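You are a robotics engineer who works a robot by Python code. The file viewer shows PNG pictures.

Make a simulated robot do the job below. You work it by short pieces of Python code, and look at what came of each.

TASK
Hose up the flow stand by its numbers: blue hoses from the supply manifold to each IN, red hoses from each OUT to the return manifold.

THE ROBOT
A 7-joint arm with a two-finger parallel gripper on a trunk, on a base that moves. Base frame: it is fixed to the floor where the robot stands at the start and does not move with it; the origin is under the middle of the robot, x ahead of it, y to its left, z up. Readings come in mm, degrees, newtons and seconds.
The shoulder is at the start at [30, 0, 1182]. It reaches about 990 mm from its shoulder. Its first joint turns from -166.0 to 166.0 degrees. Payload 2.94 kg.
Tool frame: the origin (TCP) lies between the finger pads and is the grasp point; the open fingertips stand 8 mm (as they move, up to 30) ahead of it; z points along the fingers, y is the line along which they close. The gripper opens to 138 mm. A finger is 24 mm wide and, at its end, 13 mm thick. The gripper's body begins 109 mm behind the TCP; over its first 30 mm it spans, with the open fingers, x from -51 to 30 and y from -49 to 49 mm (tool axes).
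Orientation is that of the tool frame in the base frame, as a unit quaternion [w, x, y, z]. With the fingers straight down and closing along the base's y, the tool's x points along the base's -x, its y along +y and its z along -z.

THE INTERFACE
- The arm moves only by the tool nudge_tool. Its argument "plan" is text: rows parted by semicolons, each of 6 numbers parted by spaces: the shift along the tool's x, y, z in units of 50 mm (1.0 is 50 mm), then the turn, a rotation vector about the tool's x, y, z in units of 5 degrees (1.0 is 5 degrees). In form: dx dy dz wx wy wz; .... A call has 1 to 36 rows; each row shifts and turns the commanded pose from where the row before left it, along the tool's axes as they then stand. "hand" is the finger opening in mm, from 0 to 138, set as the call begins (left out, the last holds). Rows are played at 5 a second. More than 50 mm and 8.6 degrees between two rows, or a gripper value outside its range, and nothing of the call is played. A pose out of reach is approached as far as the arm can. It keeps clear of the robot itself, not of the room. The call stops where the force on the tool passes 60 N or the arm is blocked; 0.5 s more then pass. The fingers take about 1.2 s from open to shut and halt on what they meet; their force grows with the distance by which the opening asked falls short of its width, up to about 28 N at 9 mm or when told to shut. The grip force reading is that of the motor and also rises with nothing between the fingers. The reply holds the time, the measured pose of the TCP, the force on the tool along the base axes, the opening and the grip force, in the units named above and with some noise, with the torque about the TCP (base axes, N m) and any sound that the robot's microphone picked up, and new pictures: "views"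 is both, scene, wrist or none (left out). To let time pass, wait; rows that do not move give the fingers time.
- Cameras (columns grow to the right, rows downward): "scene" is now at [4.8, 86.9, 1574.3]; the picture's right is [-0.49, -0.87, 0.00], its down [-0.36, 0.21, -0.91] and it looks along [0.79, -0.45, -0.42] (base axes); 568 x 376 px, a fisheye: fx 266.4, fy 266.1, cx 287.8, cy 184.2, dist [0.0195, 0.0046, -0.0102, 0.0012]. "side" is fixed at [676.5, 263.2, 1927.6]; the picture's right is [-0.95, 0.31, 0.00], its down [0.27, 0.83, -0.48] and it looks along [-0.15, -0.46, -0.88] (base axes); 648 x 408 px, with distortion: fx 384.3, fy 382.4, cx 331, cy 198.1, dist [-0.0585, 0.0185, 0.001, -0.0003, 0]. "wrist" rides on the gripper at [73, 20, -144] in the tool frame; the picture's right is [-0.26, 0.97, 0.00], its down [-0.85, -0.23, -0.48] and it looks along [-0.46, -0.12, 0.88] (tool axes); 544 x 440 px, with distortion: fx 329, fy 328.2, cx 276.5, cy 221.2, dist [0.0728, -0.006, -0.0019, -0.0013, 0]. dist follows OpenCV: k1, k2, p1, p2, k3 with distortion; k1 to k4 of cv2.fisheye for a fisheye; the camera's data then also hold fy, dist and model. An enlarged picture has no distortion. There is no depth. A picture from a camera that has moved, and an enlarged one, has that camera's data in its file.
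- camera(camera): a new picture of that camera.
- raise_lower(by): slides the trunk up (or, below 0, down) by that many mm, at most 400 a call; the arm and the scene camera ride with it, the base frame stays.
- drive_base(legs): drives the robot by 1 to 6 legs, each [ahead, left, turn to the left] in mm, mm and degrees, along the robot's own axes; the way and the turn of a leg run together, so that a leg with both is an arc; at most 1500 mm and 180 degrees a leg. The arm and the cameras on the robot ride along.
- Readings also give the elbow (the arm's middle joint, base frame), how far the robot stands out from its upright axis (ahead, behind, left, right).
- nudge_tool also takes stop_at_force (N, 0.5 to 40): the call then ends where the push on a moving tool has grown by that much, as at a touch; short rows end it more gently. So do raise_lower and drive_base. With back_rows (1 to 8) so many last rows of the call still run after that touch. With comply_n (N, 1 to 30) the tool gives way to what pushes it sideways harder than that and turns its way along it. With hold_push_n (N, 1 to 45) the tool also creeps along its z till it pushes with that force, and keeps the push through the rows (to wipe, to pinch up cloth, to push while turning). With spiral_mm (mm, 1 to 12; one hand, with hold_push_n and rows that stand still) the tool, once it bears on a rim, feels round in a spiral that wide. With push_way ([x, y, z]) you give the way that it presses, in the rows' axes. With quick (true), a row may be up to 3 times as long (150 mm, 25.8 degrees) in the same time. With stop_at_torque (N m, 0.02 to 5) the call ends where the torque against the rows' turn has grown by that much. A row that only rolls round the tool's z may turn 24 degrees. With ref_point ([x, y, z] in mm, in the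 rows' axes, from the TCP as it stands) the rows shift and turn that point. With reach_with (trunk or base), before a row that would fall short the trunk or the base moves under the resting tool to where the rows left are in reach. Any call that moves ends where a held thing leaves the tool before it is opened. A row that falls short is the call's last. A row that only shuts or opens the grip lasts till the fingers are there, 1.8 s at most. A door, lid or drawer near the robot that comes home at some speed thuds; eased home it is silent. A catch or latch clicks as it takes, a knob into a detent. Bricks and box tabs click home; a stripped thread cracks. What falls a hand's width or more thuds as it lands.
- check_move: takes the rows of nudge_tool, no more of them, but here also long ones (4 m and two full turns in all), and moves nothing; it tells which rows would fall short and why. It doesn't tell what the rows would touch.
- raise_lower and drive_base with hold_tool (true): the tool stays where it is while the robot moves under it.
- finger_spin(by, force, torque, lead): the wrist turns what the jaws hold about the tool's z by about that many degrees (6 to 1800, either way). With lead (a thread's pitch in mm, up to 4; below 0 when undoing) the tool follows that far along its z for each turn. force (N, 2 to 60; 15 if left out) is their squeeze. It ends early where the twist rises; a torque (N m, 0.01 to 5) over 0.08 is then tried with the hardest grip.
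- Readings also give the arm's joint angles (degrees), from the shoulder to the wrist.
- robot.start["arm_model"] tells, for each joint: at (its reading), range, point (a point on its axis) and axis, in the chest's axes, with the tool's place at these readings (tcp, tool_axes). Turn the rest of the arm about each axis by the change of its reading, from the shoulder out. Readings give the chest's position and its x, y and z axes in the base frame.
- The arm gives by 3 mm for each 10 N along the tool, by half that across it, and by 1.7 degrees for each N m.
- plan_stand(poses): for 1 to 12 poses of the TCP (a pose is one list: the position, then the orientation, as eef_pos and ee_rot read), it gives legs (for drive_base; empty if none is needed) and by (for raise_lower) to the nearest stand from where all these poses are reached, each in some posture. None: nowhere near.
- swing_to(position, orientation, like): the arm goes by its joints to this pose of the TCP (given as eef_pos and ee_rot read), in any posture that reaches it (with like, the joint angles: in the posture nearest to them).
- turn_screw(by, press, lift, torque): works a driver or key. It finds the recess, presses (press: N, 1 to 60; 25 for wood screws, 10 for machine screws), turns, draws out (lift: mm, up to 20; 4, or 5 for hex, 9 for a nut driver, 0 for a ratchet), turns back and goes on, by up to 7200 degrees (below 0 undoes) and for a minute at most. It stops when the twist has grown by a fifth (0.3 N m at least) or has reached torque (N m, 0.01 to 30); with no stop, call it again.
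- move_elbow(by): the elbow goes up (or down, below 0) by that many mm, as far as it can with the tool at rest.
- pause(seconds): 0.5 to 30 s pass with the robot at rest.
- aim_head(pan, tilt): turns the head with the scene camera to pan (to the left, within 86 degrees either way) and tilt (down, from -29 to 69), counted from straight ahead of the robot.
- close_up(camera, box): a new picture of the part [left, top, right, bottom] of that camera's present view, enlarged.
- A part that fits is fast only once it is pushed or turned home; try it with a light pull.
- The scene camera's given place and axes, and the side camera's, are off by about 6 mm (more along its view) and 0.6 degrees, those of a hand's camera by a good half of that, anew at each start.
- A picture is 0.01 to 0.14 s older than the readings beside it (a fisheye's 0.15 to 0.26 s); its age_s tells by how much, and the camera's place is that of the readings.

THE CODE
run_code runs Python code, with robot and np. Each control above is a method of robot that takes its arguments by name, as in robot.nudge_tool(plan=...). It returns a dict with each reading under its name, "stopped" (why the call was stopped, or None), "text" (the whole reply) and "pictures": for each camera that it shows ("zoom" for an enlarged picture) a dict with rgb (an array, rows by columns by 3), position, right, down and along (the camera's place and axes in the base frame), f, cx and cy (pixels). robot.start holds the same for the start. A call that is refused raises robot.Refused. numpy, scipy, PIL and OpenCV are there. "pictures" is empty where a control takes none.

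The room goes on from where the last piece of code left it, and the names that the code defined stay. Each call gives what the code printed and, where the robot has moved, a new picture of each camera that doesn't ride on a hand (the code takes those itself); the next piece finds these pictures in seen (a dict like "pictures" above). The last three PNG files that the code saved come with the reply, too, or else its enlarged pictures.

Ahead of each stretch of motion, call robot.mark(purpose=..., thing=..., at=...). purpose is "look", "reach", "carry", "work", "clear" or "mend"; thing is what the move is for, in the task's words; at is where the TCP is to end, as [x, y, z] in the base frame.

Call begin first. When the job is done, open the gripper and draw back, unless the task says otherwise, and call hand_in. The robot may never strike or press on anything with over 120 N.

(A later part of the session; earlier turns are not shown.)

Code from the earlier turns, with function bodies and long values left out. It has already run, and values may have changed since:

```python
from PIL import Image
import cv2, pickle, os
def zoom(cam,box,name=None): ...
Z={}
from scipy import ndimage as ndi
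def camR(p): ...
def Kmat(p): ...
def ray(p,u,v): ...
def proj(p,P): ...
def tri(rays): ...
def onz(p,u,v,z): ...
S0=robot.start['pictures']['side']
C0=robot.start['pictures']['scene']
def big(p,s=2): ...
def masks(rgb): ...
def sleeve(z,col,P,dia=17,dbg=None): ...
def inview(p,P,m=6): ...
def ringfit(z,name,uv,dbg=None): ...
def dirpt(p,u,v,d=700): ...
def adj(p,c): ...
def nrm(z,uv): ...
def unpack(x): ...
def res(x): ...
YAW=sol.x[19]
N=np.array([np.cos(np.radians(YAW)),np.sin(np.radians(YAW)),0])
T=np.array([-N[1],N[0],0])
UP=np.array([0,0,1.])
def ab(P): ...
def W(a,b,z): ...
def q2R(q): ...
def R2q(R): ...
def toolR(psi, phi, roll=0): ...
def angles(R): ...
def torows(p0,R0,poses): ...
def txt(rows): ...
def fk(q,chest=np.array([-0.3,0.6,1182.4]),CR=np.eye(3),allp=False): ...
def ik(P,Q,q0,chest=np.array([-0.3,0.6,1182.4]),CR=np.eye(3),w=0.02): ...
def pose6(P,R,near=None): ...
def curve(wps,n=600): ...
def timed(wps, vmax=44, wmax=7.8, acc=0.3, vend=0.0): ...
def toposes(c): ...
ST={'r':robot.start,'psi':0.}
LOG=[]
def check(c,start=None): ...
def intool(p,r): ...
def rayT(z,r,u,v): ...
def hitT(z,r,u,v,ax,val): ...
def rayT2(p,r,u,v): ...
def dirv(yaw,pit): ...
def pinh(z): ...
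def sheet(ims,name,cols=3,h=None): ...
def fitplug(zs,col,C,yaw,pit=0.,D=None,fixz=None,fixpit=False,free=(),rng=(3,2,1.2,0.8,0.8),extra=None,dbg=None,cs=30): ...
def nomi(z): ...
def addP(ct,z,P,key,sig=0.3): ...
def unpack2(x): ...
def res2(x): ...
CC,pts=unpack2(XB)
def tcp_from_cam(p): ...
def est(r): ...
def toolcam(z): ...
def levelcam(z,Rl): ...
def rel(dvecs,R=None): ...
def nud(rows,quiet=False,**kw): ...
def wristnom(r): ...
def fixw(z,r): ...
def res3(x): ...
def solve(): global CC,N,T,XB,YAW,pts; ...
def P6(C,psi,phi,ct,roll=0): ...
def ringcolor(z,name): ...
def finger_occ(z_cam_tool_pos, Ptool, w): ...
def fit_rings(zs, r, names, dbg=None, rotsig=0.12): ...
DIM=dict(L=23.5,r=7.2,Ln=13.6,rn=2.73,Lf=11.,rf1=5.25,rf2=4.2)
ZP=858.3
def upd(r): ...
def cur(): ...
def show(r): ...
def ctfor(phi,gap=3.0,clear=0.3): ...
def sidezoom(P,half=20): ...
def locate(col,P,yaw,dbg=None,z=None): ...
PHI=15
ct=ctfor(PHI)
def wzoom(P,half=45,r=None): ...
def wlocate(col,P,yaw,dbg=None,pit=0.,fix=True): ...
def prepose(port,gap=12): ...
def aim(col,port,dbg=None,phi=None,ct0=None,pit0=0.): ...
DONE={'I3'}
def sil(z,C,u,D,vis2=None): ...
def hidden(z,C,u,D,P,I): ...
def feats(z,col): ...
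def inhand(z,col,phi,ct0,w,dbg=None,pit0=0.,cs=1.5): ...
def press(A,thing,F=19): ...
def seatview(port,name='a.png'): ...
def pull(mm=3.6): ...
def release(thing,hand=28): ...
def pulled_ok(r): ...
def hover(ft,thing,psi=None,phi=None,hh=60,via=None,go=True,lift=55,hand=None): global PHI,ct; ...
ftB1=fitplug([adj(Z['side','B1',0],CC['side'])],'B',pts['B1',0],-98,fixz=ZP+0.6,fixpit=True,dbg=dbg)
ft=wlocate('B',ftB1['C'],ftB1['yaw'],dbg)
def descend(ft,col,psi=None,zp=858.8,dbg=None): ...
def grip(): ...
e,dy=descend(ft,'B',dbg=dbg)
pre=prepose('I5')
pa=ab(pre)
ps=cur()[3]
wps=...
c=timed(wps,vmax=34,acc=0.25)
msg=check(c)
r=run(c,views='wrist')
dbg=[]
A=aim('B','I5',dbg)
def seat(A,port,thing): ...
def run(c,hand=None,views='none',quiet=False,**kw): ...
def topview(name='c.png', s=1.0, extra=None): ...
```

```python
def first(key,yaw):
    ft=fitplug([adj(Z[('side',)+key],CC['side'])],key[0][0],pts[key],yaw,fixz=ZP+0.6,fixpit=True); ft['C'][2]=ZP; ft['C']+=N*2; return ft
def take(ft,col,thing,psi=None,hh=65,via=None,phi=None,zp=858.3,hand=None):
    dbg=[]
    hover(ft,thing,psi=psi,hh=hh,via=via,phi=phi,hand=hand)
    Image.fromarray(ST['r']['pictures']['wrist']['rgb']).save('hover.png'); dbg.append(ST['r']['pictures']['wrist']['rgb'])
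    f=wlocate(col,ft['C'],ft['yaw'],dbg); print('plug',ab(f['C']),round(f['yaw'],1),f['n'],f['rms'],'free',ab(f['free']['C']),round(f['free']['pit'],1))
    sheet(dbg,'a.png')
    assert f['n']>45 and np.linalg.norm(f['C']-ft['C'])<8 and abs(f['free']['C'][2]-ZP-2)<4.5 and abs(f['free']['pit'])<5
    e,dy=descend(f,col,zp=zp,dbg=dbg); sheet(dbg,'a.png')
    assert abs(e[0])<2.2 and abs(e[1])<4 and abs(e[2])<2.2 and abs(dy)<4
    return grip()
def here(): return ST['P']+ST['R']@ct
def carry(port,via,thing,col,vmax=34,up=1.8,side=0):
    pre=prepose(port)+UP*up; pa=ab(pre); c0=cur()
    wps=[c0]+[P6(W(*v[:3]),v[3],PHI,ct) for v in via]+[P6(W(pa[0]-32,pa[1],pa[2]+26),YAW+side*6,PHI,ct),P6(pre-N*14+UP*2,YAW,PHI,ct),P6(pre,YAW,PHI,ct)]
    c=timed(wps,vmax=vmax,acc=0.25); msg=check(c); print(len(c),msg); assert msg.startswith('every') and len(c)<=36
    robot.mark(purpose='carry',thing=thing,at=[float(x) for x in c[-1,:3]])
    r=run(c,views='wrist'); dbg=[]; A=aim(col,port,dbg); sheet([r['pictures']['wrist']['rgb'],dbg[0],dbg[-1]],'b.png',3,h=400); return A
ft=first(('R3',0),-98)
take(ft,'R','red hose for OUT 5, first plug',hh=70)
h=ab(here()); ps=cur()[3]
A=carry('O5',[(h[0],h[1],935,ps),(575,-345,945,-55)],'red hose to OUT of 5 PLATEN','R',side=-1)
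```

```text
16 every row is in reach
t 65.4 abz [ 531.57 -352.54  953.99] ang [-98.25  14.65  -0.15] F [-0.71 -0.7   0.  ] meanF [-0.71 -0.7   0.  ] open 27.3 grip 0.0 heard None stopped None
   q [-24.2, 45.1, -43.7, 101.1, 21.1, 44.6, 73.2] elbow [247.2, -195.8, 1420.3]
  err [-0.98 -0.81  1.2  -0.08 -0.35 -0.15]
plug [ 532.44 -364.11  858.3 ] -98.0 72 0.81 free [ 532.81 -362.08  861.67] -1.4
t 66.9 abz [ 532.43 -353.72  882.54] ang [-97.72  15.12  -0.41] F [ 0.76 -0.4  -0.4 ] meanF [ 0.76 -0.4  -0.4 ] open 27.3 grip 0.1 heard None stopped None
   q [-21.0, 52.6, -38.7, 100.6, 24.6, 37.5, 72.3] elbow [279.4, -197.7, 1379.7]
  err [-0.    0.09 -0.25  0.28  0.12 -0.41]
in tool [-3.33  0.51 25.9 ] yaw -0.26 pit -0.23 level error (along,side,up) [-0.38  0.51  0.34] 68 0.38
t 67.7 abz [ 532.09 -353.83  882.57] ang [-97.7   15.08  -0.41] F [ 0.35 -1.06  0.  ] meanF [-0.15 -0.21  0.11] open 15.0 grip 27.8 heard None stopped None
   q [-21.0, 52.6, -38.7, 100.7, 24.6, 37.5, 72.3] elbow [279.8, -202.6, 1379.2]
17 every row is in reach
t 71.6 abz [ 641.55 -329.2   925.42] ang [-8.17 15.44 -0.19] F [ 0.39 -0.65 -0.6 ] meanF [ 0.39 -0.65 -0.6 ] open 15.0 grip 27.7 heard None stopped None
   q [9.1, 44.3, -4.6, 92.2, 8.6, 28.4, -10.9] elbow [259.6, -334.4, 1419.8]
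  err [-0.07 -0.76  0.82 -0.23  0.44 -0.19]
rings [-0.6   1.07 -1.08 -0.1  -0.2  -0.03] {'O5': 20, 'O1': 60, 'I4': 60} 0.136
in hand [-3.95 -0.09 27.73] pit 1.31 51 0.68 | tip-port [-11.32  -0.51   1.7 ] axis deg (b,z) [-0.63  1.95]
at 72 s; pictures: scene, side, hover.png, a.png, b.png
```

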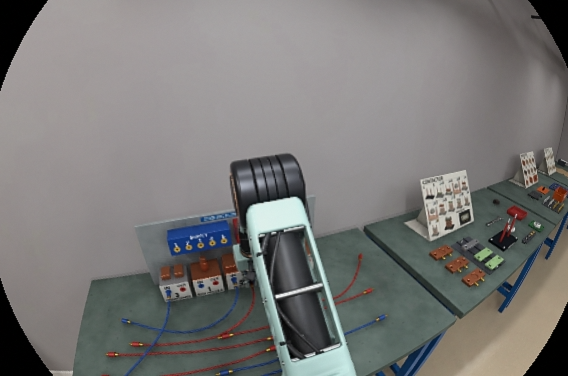

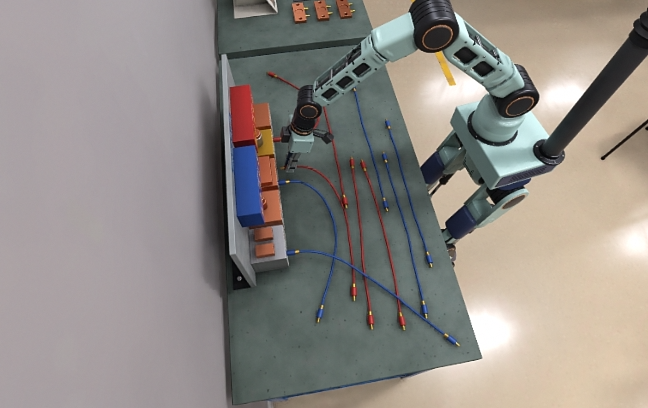

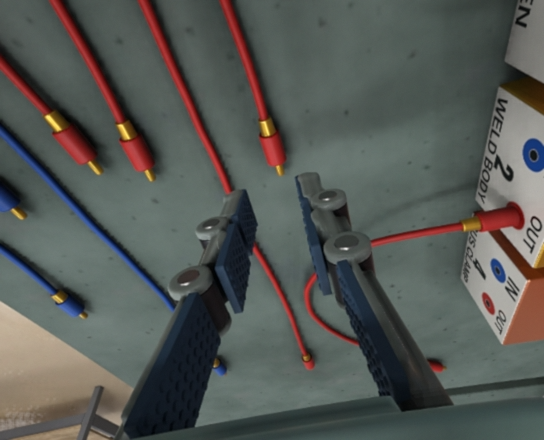

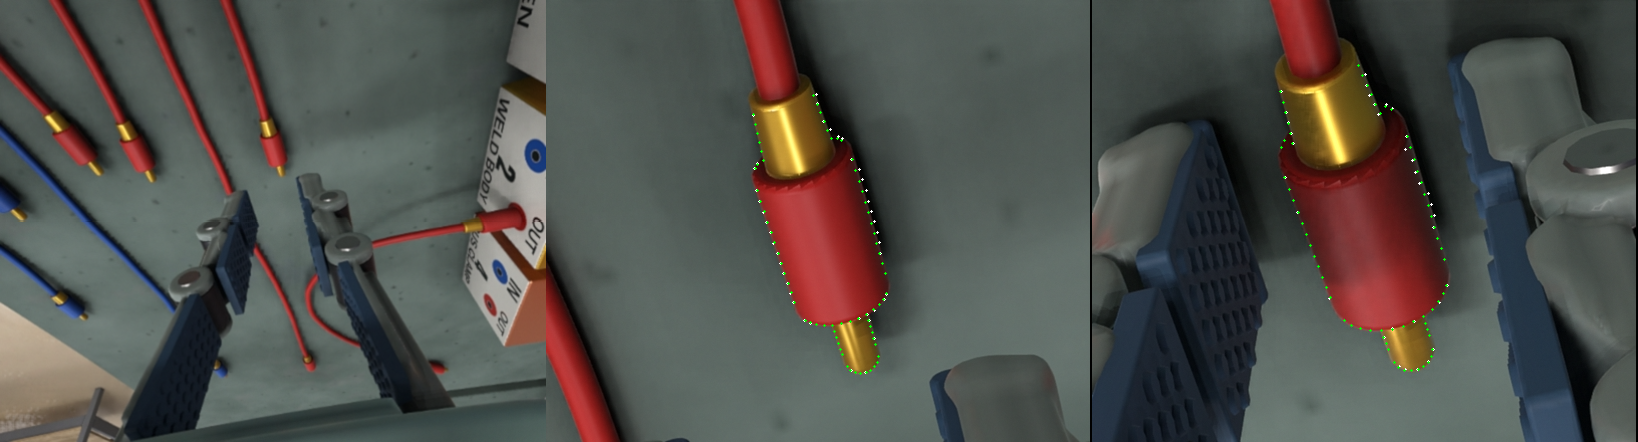

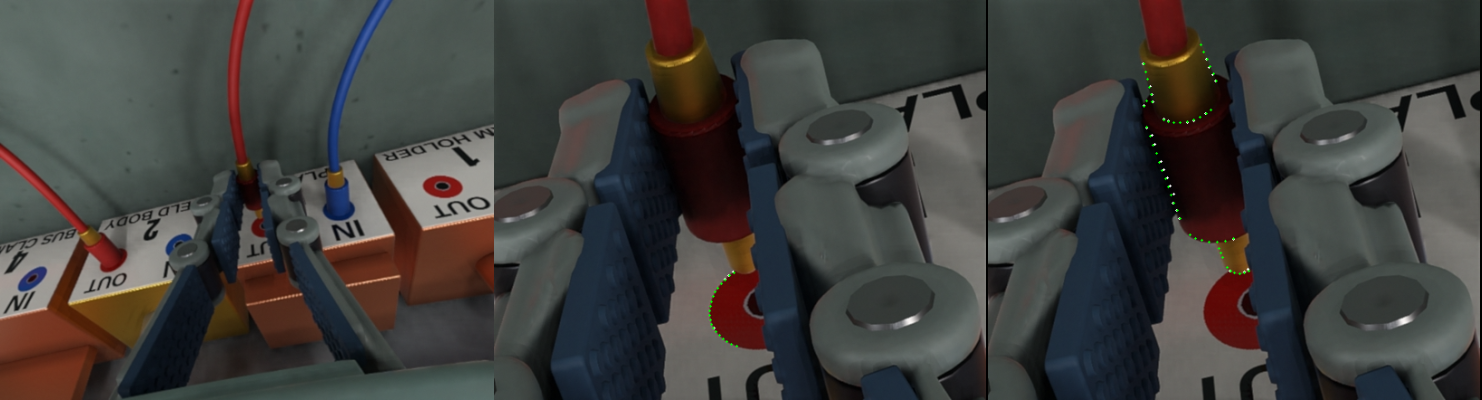

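```python
seat(A,'O5','red hose into OUT of 5 PLATEN')
_=topview()
```

```text
t 73.8 abz [ 653.71 -327.34  921.6 ] ang [-8.18 14.51 -0.01] F [-3.69 -0.31  0.4 ] meanF [-3.69 -0.31  0.4 ] open 15.0 grip 27.9 heard None stopped stopped in row 8: the force on the tool changed by as much as was asked; the commanded pose now lies on the row's line, as far along as the tool got
   q [8.8, 46.6, -4.8, 88.2, 8.4, 31.1, -10.1] elbow [270.5, -333.7, 1406.8]
went [12.16  1.86 -3.82] depth 0.8 planned lateral [ 0.51 -1.7 ]
NOT SEATED
at 74 s; pictures: scene, side, a.png, c.png
```

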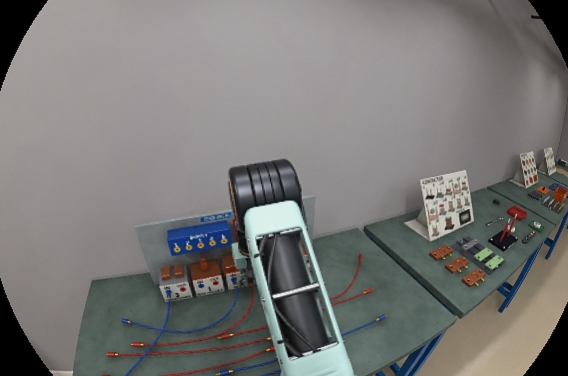

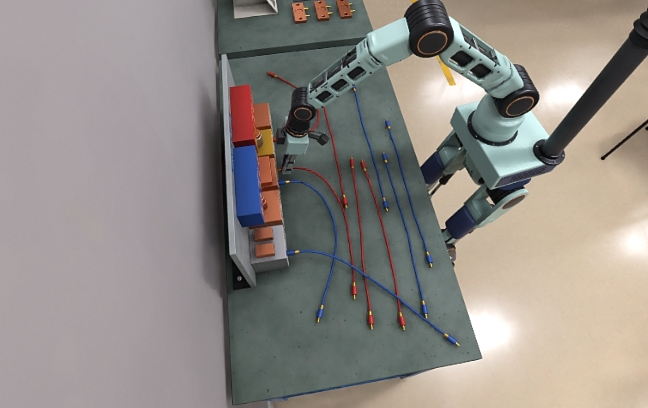

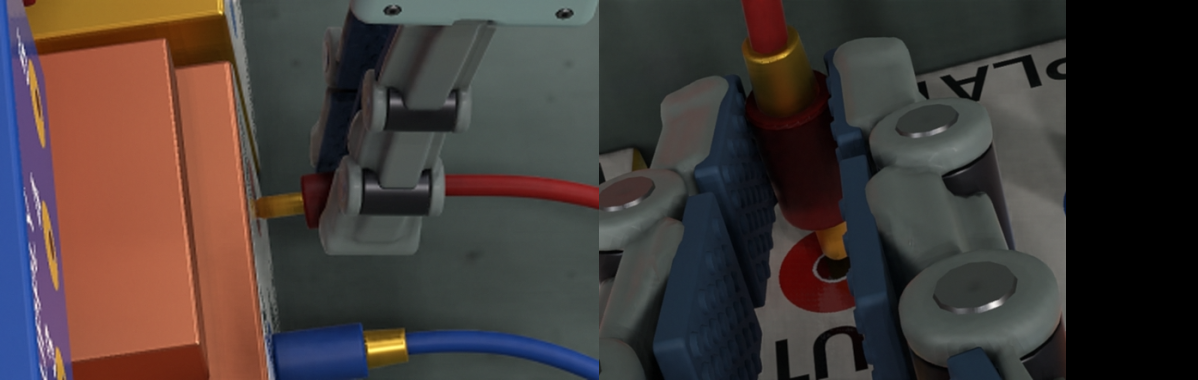

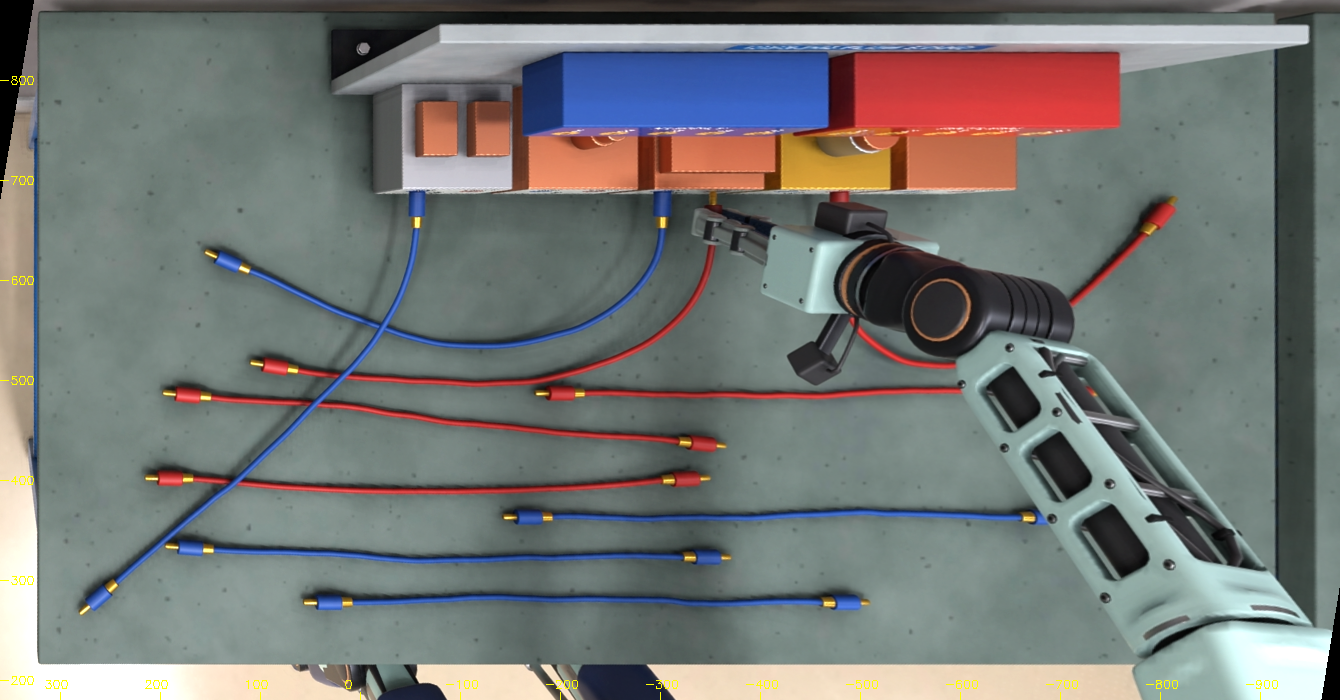

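```python
Aold=A
dbg=[]; A=aim('R','O5',dbg); sheet([dbg[0],dbg[-1]],'b.png',2)
print('ring-based tool motion',ab(A['fr']['P']-Aold['fr']['P']))
for r_ in LOG[-2:]:
    pf=fk(np.array(r_['joint angles']),np.array(r_['chest position']),np.array(r_['chest axes']).T)[0]
    print(ab(r_['eef_pos']),ab(pf),r_['chest position'],r_['chest axes'][0])
z=zoom('wrist',[265,210,305,255],'a.png')
```

```text
rings [-0.58  1.51 -0.92 -0.21 -0.13 -0.1 ] {'O5': 20, 'I2': 35, 'O1': 60} 0.115
in hand [-4.11 -0.17 28.05] pit 1.59 51 1.02 | tip-port [ 0.47  1.32 -2.79] axis deg (b,z) [-0.64  1.25]
ring-based tool motion [11.99  1.91 -3.72]
[ 641.75 -329.04  924.7 ] [ 641.25 -329.65  925.28] [-41.2, -288.1, 1183.1] [1.0, 0.0, 0.0001]
[ 654.07 -326.92  921.4 ] [ 652.82 -327.65  920.99] [-41.2, -288.1, 1183.0] [1.0, 0.0, 0.0004]
at 74 s; pictures: b.png, a.png
```

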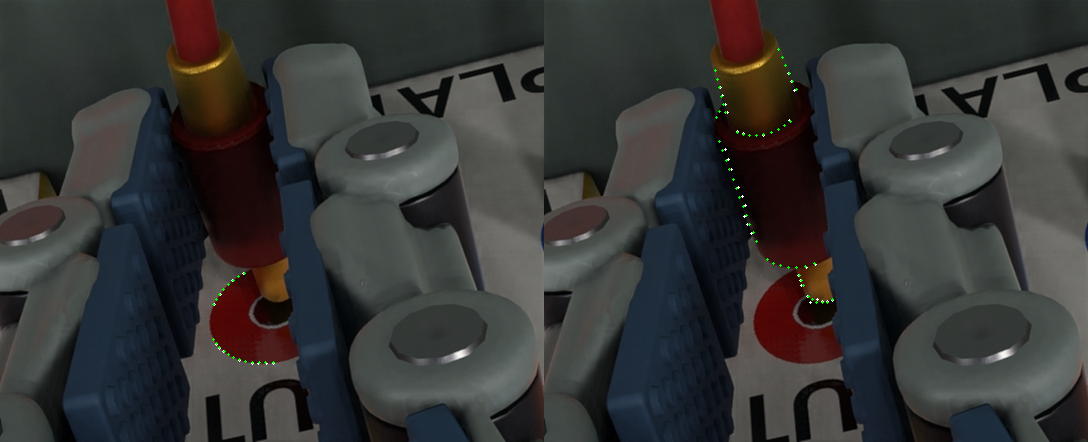

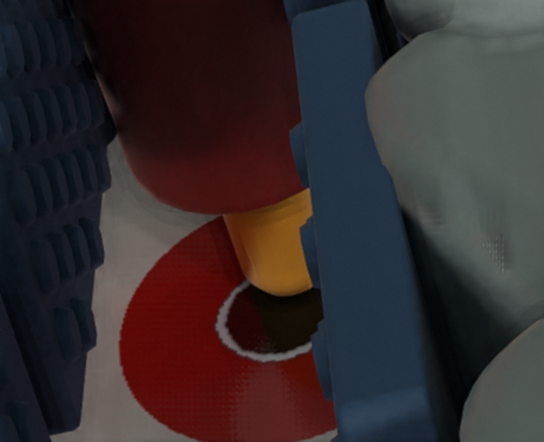

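```python
robot.mark(purpose='mend',thing='red hose into OUT of 5 PLATEN',at=[float(x) for x in ST['P']-N*3-T*1.3+UP*2.6])
r=nud(rel([-N*4.5-T*0.5+UP*1.0,-T*0.8+UP*1.6],ST['R']),views='wrist')
A=aim('R','O5')
def press(A,thing,F=19):
    off=A['off']; gap=-off[0]; cor=-T*off[1]-UP*off[2]
    ST['Pa']=ST['P'].copy()
    robot.mark(purpose='work',thing=thing,at=[float(x) for x in ST['P']+cor+N*(gap+12.6)])
    g=max(gap,1.0)
    d=[N*g*0.35+cor*0.75,N*g*0.4+cor*0.25,N*(g*0.25+1)]+[N*2.8]*4+[N*2.6]*8
    r=nud(rel(d,ST['R']),stop_at_force=F,views='wrist')
    w=ab(ST['P']-ST['Pa']); print('went',w,'depth',round(w[0]-gap,1),'planned lateral',-off[1:])
    return r
if np.linalg.norm(A['off'][1:])<2: seat(A,'O5','red hose into OUT of 5 PLATEN')
```

```text
t 74.3 abz [ 651.16 -327.25  925.67] ang [-8.22 14.93 -0.  ] F [0.06 0.31 0.  ] meanF [0.06 0.31 0.  ] open 15.0 grip 27.7 heard None stopped None
   q [8.9, 45.7, -4.7, 89.4, 8.5, 30.3, -10.3] elbow [266.7, -335.1, 1410.9]
rings [-0.92  0.79 -1.88 -0.15 -0.24 -0.06] {'O5': 22, 'I2': 35, 'O1': 60, 'I4': 60} 0.144
in hand [-4.2  -0.2  28.17] pit 2.05 51 1.04 | tip-port [-1.73  0.9   0.95] axis deg (b,z) [-0.62  2.25]
t 77.4 abz [ 666.64 -328.41  924.97] ang [-7.91 14.24 -0.11] F [-1.95  0.94  1.6 ] meanF [-1.95  0.94  1.6 ] open 15.0 grip 28.5 heard snap stopped stopped in row 13: the force on the tool changed by as much as was asked; the commanded pose now lies on the row's line, as far along as the tool got
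   q [8.8, 48.1, -4.9, 84.4, 8.1, 33.6, -10.0] elbow [277.5, -335.3, 1397.7]
went [15.48 -1.16 -0.7 ] depth 13.7 planned lateral [-0.9  -0.95]
t 78.3 abz [ 666.76 -328.88  924.55] ang [-7.9  15.61  0.04] F [ 4.23  1.5  -1.6 ] meanF [ 4.42  1.82 -1.82] open 15.0 grip 27.3 heard None stopped None
   q [9.4, 47.3, -4.4, 86.4, 8.5, 31.0, -10.7] elbow [271.3, -337.1, 1403.5]
pull moved [ 0.12 -0.47 -0.42]
t 79.3 abz [ 666.35 -328.76  924.19] ang [-7.89 15.57  0.07] F [ 0.47  0.27 -0.6 ] meanF [ 0.1   0.18 -0.04] open 27.4 grip 0.0 heard None stopped None
   q [9.4, 47.4, -4.3, 86.2, 8.4, 31.2, -10.6] elbow [272.8, -337.0, 1403.7]
SEATED
at 79 s; pictures: scene, side, a.png
```

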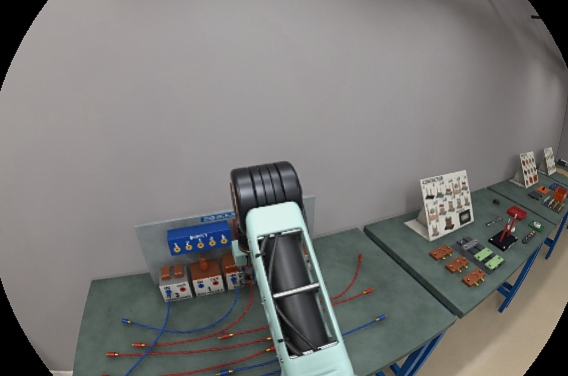

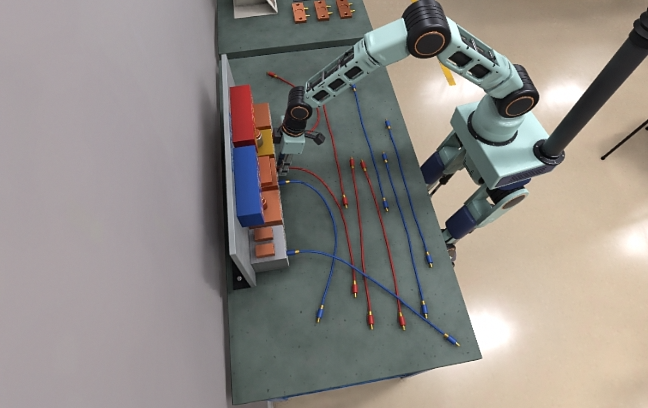

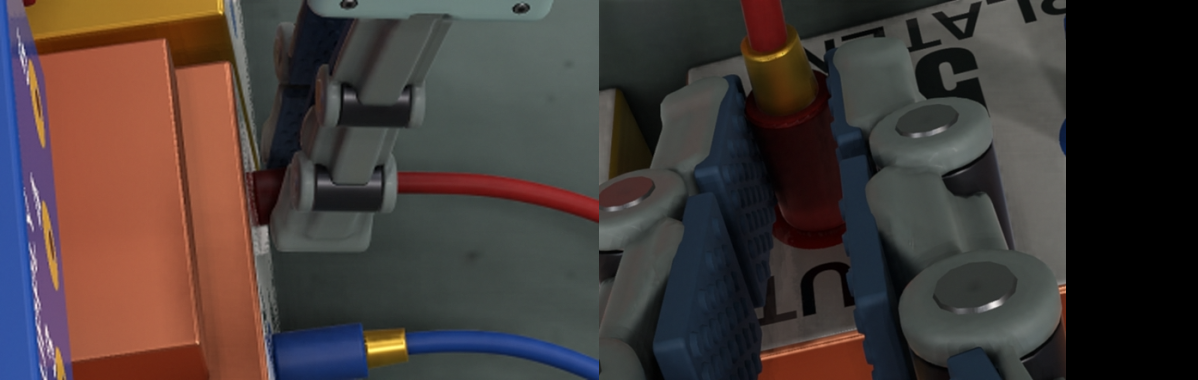

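```python
dbg=[]
z=sidezoom(pts['R2',1],24); ft=locate('R',pts['R2',1],82,dbg,z); print(ab(ft['C']),ft['yaw'],ft['rms'],ab(pts['R2',1]))
uv=proj(dict(C0,**{k:seen['scene'][k] for k in ('position','right','down','along')}),ft['C'])[0]; zs=zoom('scene',[uv[0]-28,uv[1]-28,uv[0]+28,uv[1]+28])
sheet([dbg[0],zs['rgb']],'a.png',2); _=topview()
```

```text
[ 487.52 -197.97  858.3 ] 82.18231796888095 0.47 [ 487.48 -198.97  858.96]
at 79 s; pictures: a.png, c.png
```

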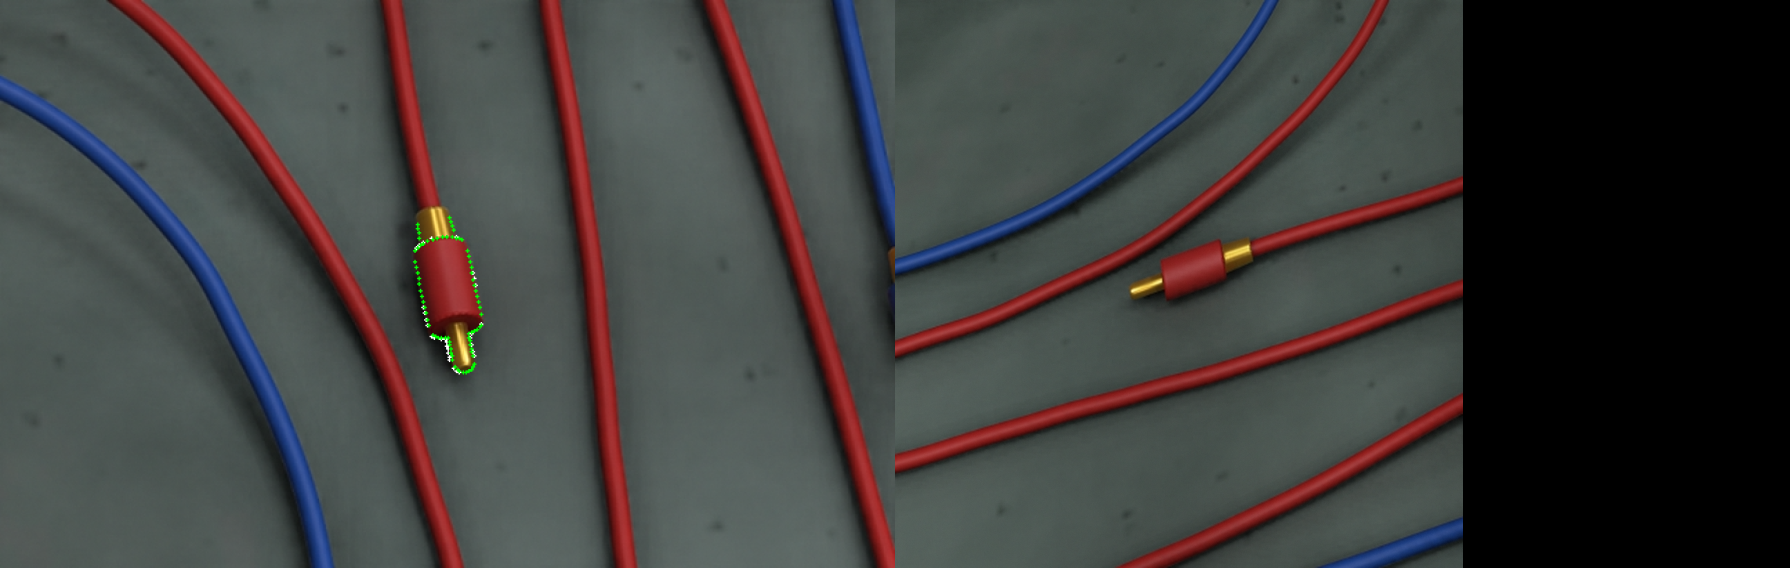

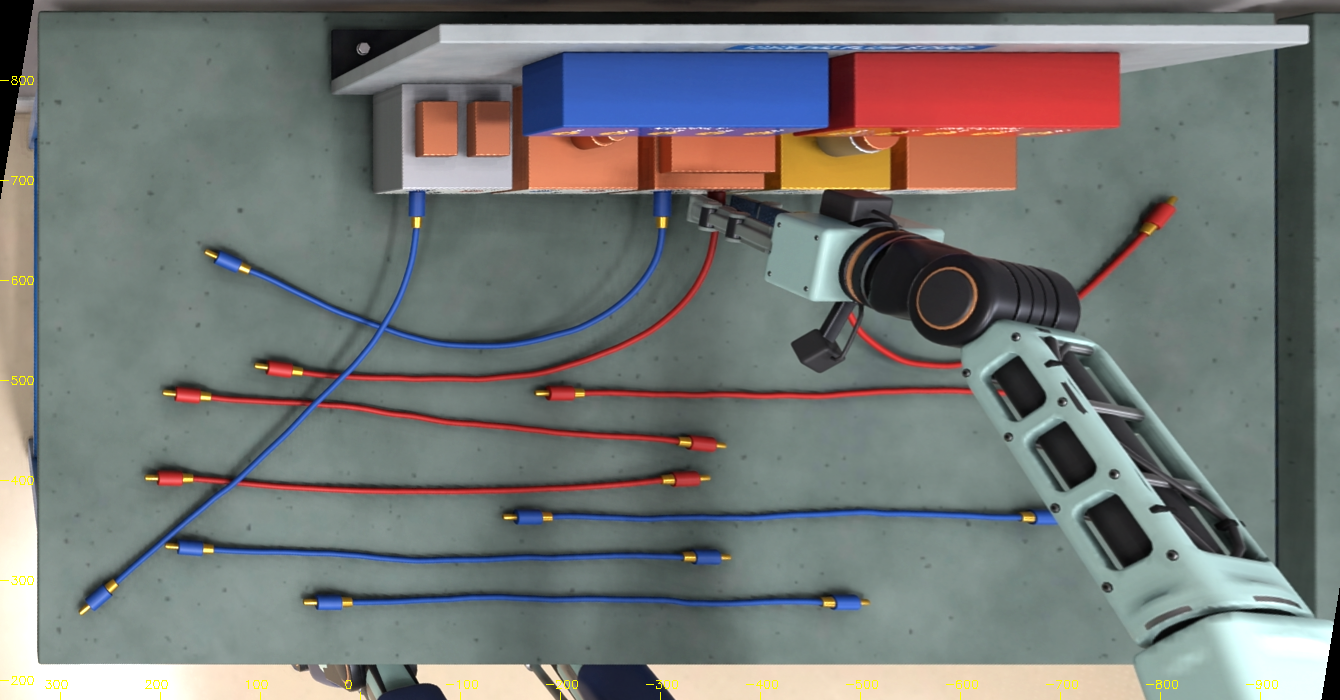

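```python
def carry(port,via,thing,col,vmax=34,up=0.8,side=0,gap=7,go=True,rise=26):
    pre=prepose(port,gap)+UP*up; pa=ab(pre); c0=cur()
    wps=[c0]+[P6(W(*v[:3]),v[3],PHI,ct) for v in via]+[P6(W(pa[0]-42,pa[1],pa[2]+rise),YAW+side*6,PHI,ct),P6(pre-N*32,YAW,PHI,ct),P6(pre-N*12,YAW,PHI,ct),P6(pre,YAW,PHI,ct)]
    c=timed(wps,vmax=vmax,acc=0.22); msg=check(c); print(len(c),msg)
    if not go: return c
    assert msg.startswith('every') and len(c)<=36
    robot.mark(purpose='carry',thing=thing,at=[float(x) for x in c[-1,:3]])
    r=run(c,views='wrist'); ST['err']=ab((cur()-c[-1])[:3]); dbg=[]; A=aim(col,port,dbg); sheet([r['pictures']['wrist']['rgb'],dbg[0],dbg[-1]],'b.png',3,h=400); return A
ft['C']+=N*1.0
take(ft,'R','red hose for OUT 1, first plug',hh=65,hand=22.5)
h=ab(here()); ps=cur()[3]
A=carry('O1',[(h[0],h[1],940,ps),(545,-205,960,42)],'red hose to OUT of 1 RAM HOLDER','R',side=1,rise=40)
```

```text
16 every row is in reach
t 82.8 abz [ 489.17 -209.24  948.98] ang [82.14 14.75  0.29] F [ 0.03 -0.91  0.9 ] meanF [ 0.03 -0.91  0.9 ] open 23.0 grip 0.0 heard None stopped None
   q [30.8, 35.9, 29.7, 110.4, -3.5, 37.3, -85.3] elbow [200.3, -392.2, 1457.2]
  err [ 0.49 -1.05  1.18 -0.05 -0.25  0.29]
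plug [ 489.44 -199.77  858.3 ] 82.1 72 0.54 free [ 489.26 -200.99  860.37] -1.1
t 84.4 abz [ 489.43 -208.74  883.44] ang [82.06 15.3   0.07] F [ 0.48 -0.54  0.2 ] meanF [ 0.48 -0.54  0.2 ] open 23.0 grip 0.0 heard None stopped None
   q [28.8, 44.0, 26.9, 110.3, -6.1, 29.4, -85.5] elbow [235.6, -402.0, 1419.9]
  err [ 0.16  1.31  0.65 -0.03  0.3   0.07]
in tool [-1.76  0.29 26.5 ] yaw -0.3 pit -0.25 level error (along,side,up) [-1.74  0.29 -0.64] 65 0.38
t 85.1 abz [ 489.26 -208.64  883.15] ang [82.06 15.31  0.1 ] F [-0.41  0.04  0.7 ] meanF [-0.3  -0.05 -0.19] open 14.6 grip 27.6 heard None stopped None
   q [28.8, 44.1, 26.9, 110.3, -6.1, 29.4, -85.5] elbow [235.6, -402.0, 1419.9]
19 every row is in reach
t 89.4 abz [ 645.96 -211.35  922.8 ] ang [-8.24 15.11 -0.28] F [-0.44 -0.47  0.1 ] meanF [-0.44 -0.47  0.1 ] open 14.6 grip 27.8 heard None stopped None
   q [-5.3, 45.8, -7.6, 89.9, 5.8, 29.8, 4.2] elbow [271.8, -263.2, 1410.0]
  err [-0.67 -0.82 -0.8  -0.3   0.11 -0.28]
rings [-0.77  0.66 -0.82 -0.15 -0.28 -0.05] {'O1': 20, 'I1': 60, 'O3': 60, 'I2': 60} 0.123
in hand [-2.32  0.02 28.32] pit 0.57 49 0.44 | tip-port [-8.36 -0.75 -1.96] axis deg (b,z) [0.33 0.97]
at 90 s; pictures: scene, side, hover.png, a.png, b.png
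```

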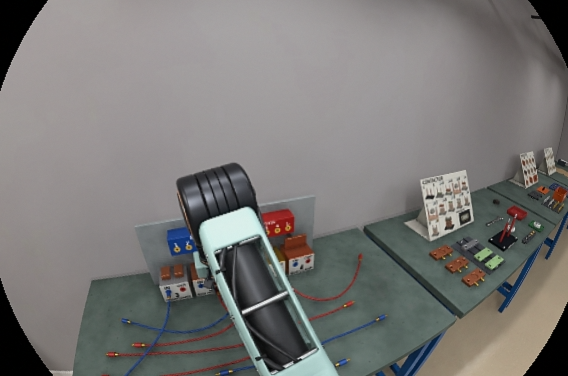

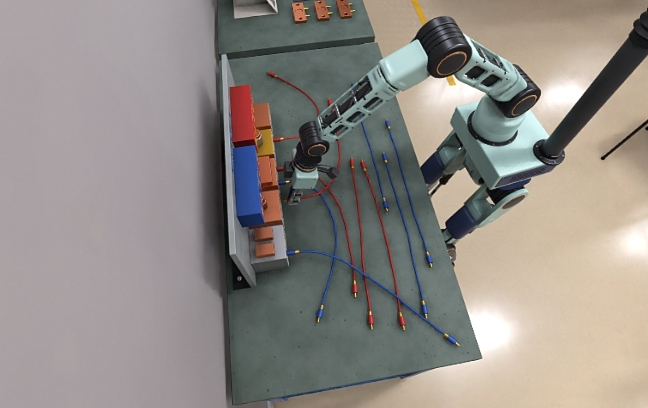

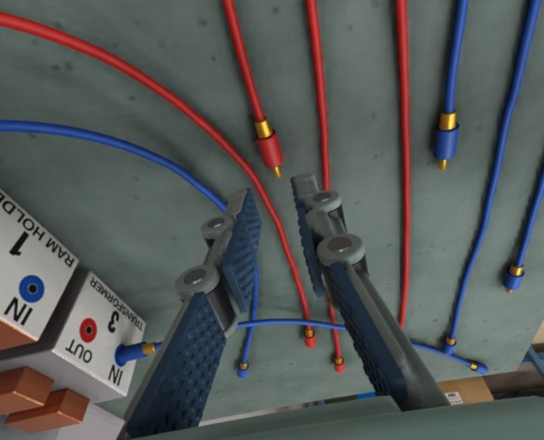

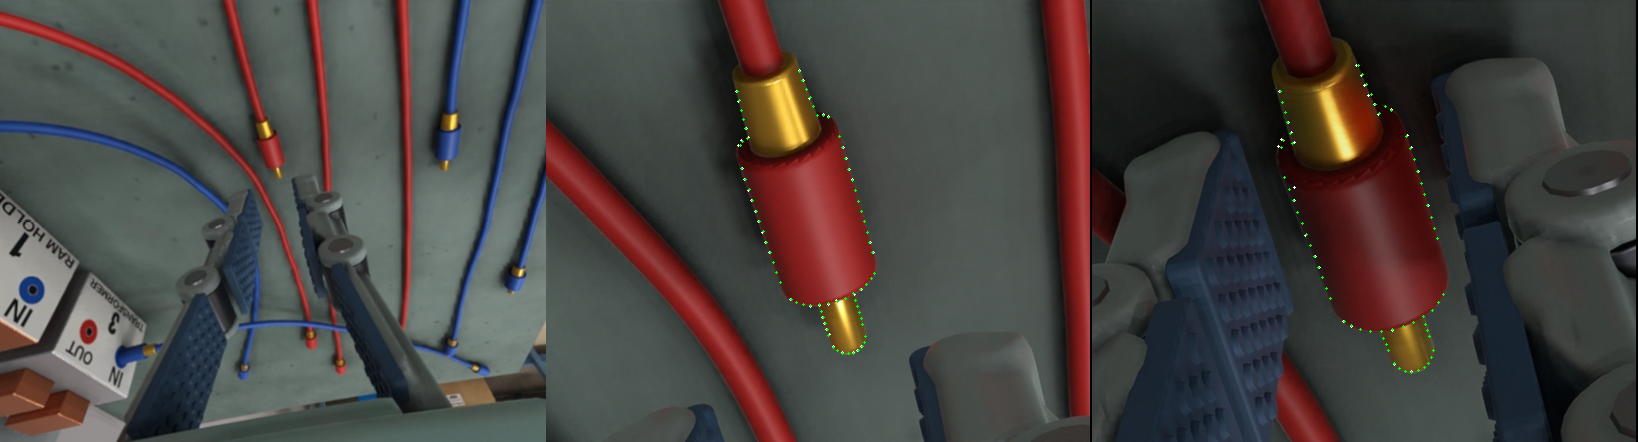

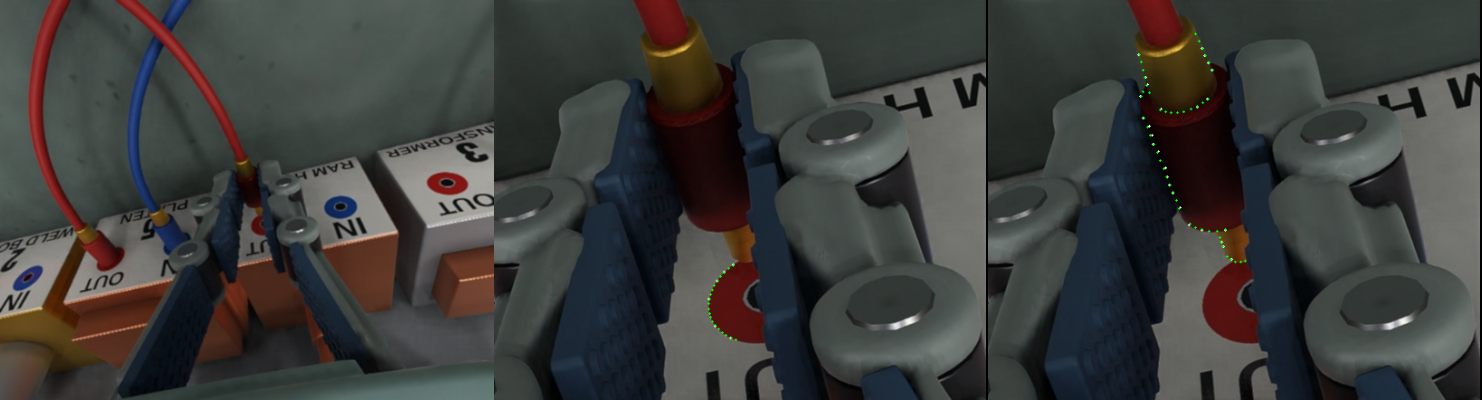

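```python
def damp(A,k=0.35):
    A=dict(A); A['off']=A['off']-np.r_[0,np.clip(ST['err'][1:],-1.2,1.2)*k]; return A
def ctfor(phi,gap=3.8,clear=0.3):
    s,c=np.sin(np.radians(phi)),np.cos(np.radians(phi))
    lv=np.array([12*c+28.8*s+gap-DIM['L']/2,0,-(11.5*s+28.8*c+clear)+6.6]); return toolR(0,phi).T@lv
seat(damp(A),'O1','red hose into OUT of 1 RAM HOLDER')
_=topview()
```

```text
t 91.8 abz [ 655.08 -211.29  924.58] ang [-8.18 14.   -0.24] F [-4.92  0.52 -0.1 ] meanF [-4.92  0.52 -0.1 ] open 14.6 grip 27.9 heard None stopped stopped in row 8: the force on the tool changed by as much as was asked; the commanded pose now lies on the row's line, as far along as the tool got
   q [-5.0, 47.3, -7.5, 86.2, 5.8, 33.0, 4.2] elbow [278.3, -266.4, 1401.5]
went [9.11 0.06 1.78] depth 0.8 planned lateral [0.43 1.68]
NOT SEATED
at 92 s; pictures: scene, side, a.png, c.png
```

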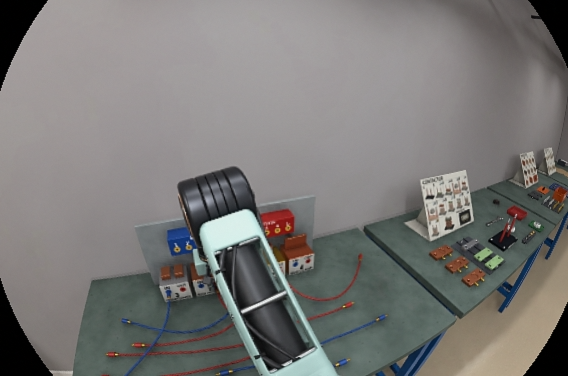

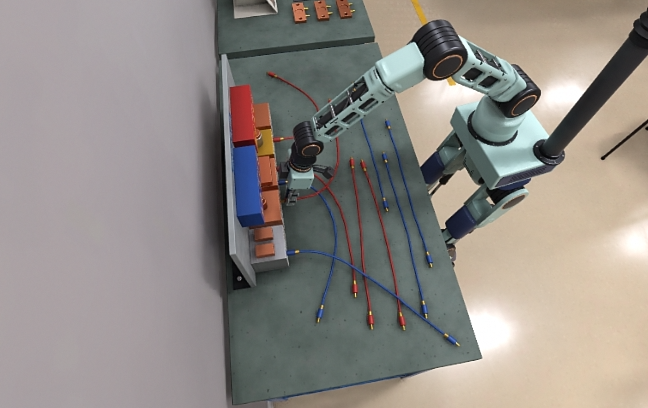

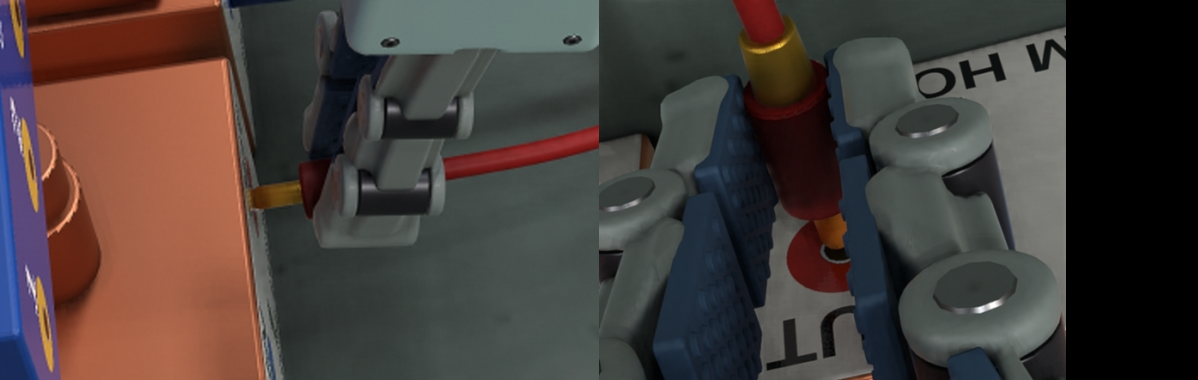

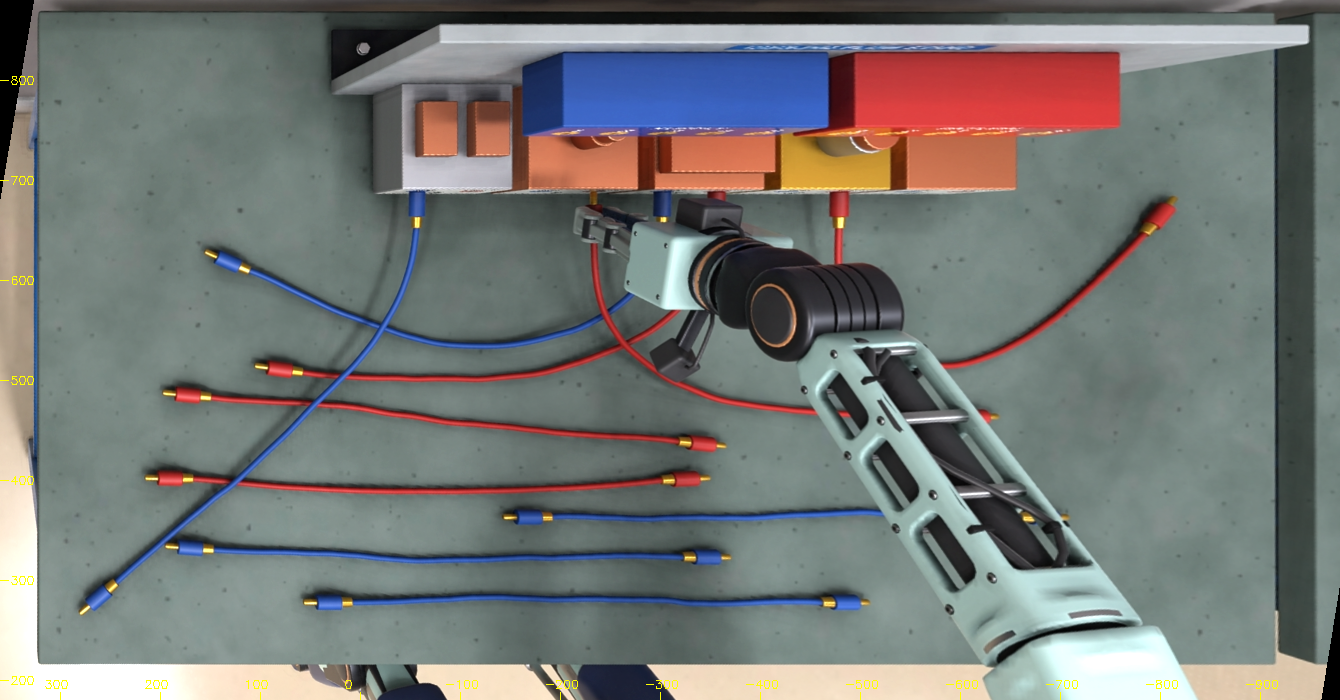

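```python
Aold=A
dbg=[]; A=aim('R','O1',dbg); sheet([dbg[0],dbg[-1]],'b.png',2)
print('ring-based tool motion',ab(A['fr']['P']-Aold['fr']['P']))
z=zoom('wrist',[265,210,305,255])
uv=proj(adj(S0,CC['side']),pts['O1']-N*8)[0]; a=zoom('side',[uv[0]-10,uv[1]-8,uv[0]+10,uv[1]+8])
sheet([z['rgb'],a['rgb']],'a.png',2)
# hole size from a free port
zz=adj(fixw(wzoom(pts['I1'],22),ST['r']),CC['wrist']); Image.fromarray(zz['rgb']).save('c.png')
g=zz['rgb'].astype(float).mean(2); c_=proj(zz,pts['I1'])[0]
lab,n=ndi.label(zz['rgb'].max(2)<45); j=lab[int(c_[1]),int(c_[0])]; yy,xx=np.nonzero(lab==j)
X=[]
for u_,v_ in zip(xx[::7],yy[::7]):
    o,d=ray(zz,u_,v_); X.append(o+d*((pts['I1']-o)@N)/(d@N))
X=np.array(X); print('hole radius',np.sqrt(2*np.mean(np.sum((X-X.mean(0))**2,1))))
```

```text
rings [-0.39  0.79 -1.22 -0.05 -0.21  0.02] {'O1': 21, 'I1': 60, 'O3': 60} 0.112
in hand [-3.18 -0.14 28.55] pit 4.88 50 0.7 | tip-port [ 1.25 -0.3   0.38] axis deg (b,z) [0.28 4.09]
ring-based tool motion [9.34 0.56 1.17]
hole radius 3.4347162600164607
at 92 s; pictures: b.png, a.png, c.png
```

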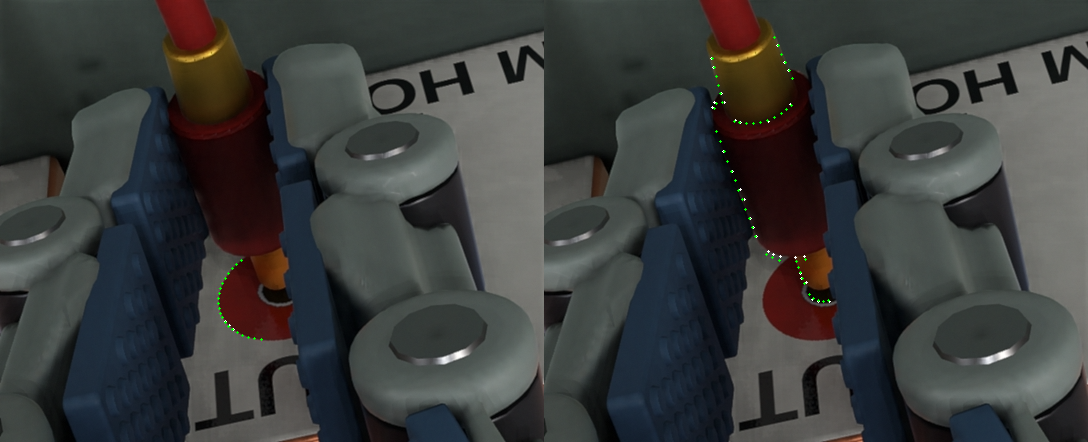

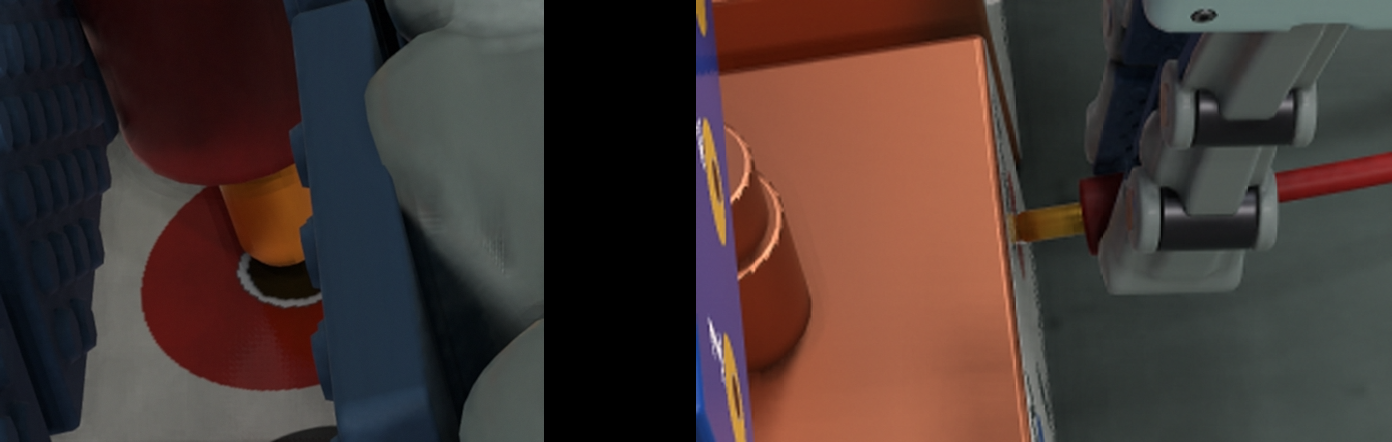

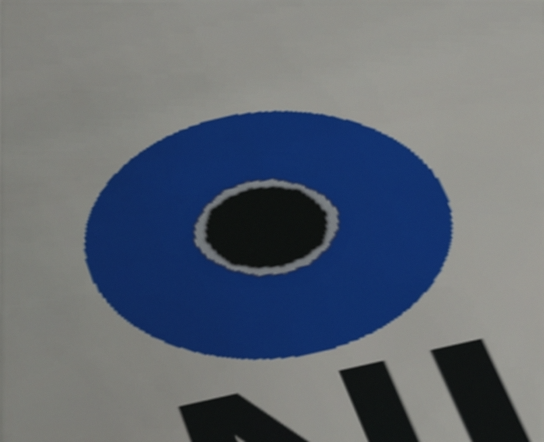

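```python
def feel(thing,sp=3,F=23):
    P=ST['P'].copy(); robot.mark(purpose='work',thing=thing,at=[float(x) for x in P+N*12.5])
    r=nud(np.zeros((3,6)),hold_push_n=F,spiral_mm=sp,push_way=[float(x) for x in ST['R'].T@N],views='wrist')
    print([l for l in r['text'].split('\n') if l.split(':')[0] not in r or l.startswith('heard')], 'went',ab(ST['P']-P)); return r
r=feel('red hose into OUT of 1 RAM HOLDER'); print(r['text']); seatview('O1')
```

```text
t 95.9 abz [ 669.56 -209.73  926.5 ] ang [-7.84 11.04 -0.2 ] F [-4.76  0.85  3.3 ] meanF [-9.53 -0.33  0.42] open 14.6 grip 27.6 heard snap stopped stopped in row 3: it sank and bears again, or is held from two sides; the commanded pose is now the measured one
   q [-3.9, 50.7, -7.0, 78.4, 5.8, 40.3, 3.7] elbow [291.4, -269.6, 1385.8]
['heard: snap'] went [14.48  1.57  1.92]
time: 95.9
eef_pos: [633.3, -300.9, 926.4]
ee_rot: [0.096, 0.068, 0.993, -0.008]
contact_force: [-4.6, 1.5, 3.3]
mean force: [-9.48, 0.99, 0.42]
torque: [-0.04, -0.02, 0.01]
opening: 14.6
grip_force: 27.6
joint angles: [-3.9, 50.7, -7.0, 78.4, 5.8, 40.3, 3.7]
elbow: [291.4, -269.6, 1385.8]
joints allow a turn about the tool's z of: [200.0, -210.0]
the tool went since the first touch: [14.5, -1.4, 2.0]
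trunk travel left (down, up): [-403.0, 50.0]
robot x, y, heading: [-41.4, -287.2, 0.2]
stands out: [703.0, 283.0, 283.0, 283.0]
chest position: [-40.5, -287.3, 1182.4]
chest axes: [[1.0, -0.0001, 0.0007], [0.0001, 1.0, -0.0001], [-0.0007, 0.0001, 1.0]]
head pan, tilt: [-29.6, 24.7]
heard: snap
stopped in row 3: it sank and bears again, or is held from two sides; the commanded pose is now the measured one
at 96 s; pictures: scene, side, a.png
```

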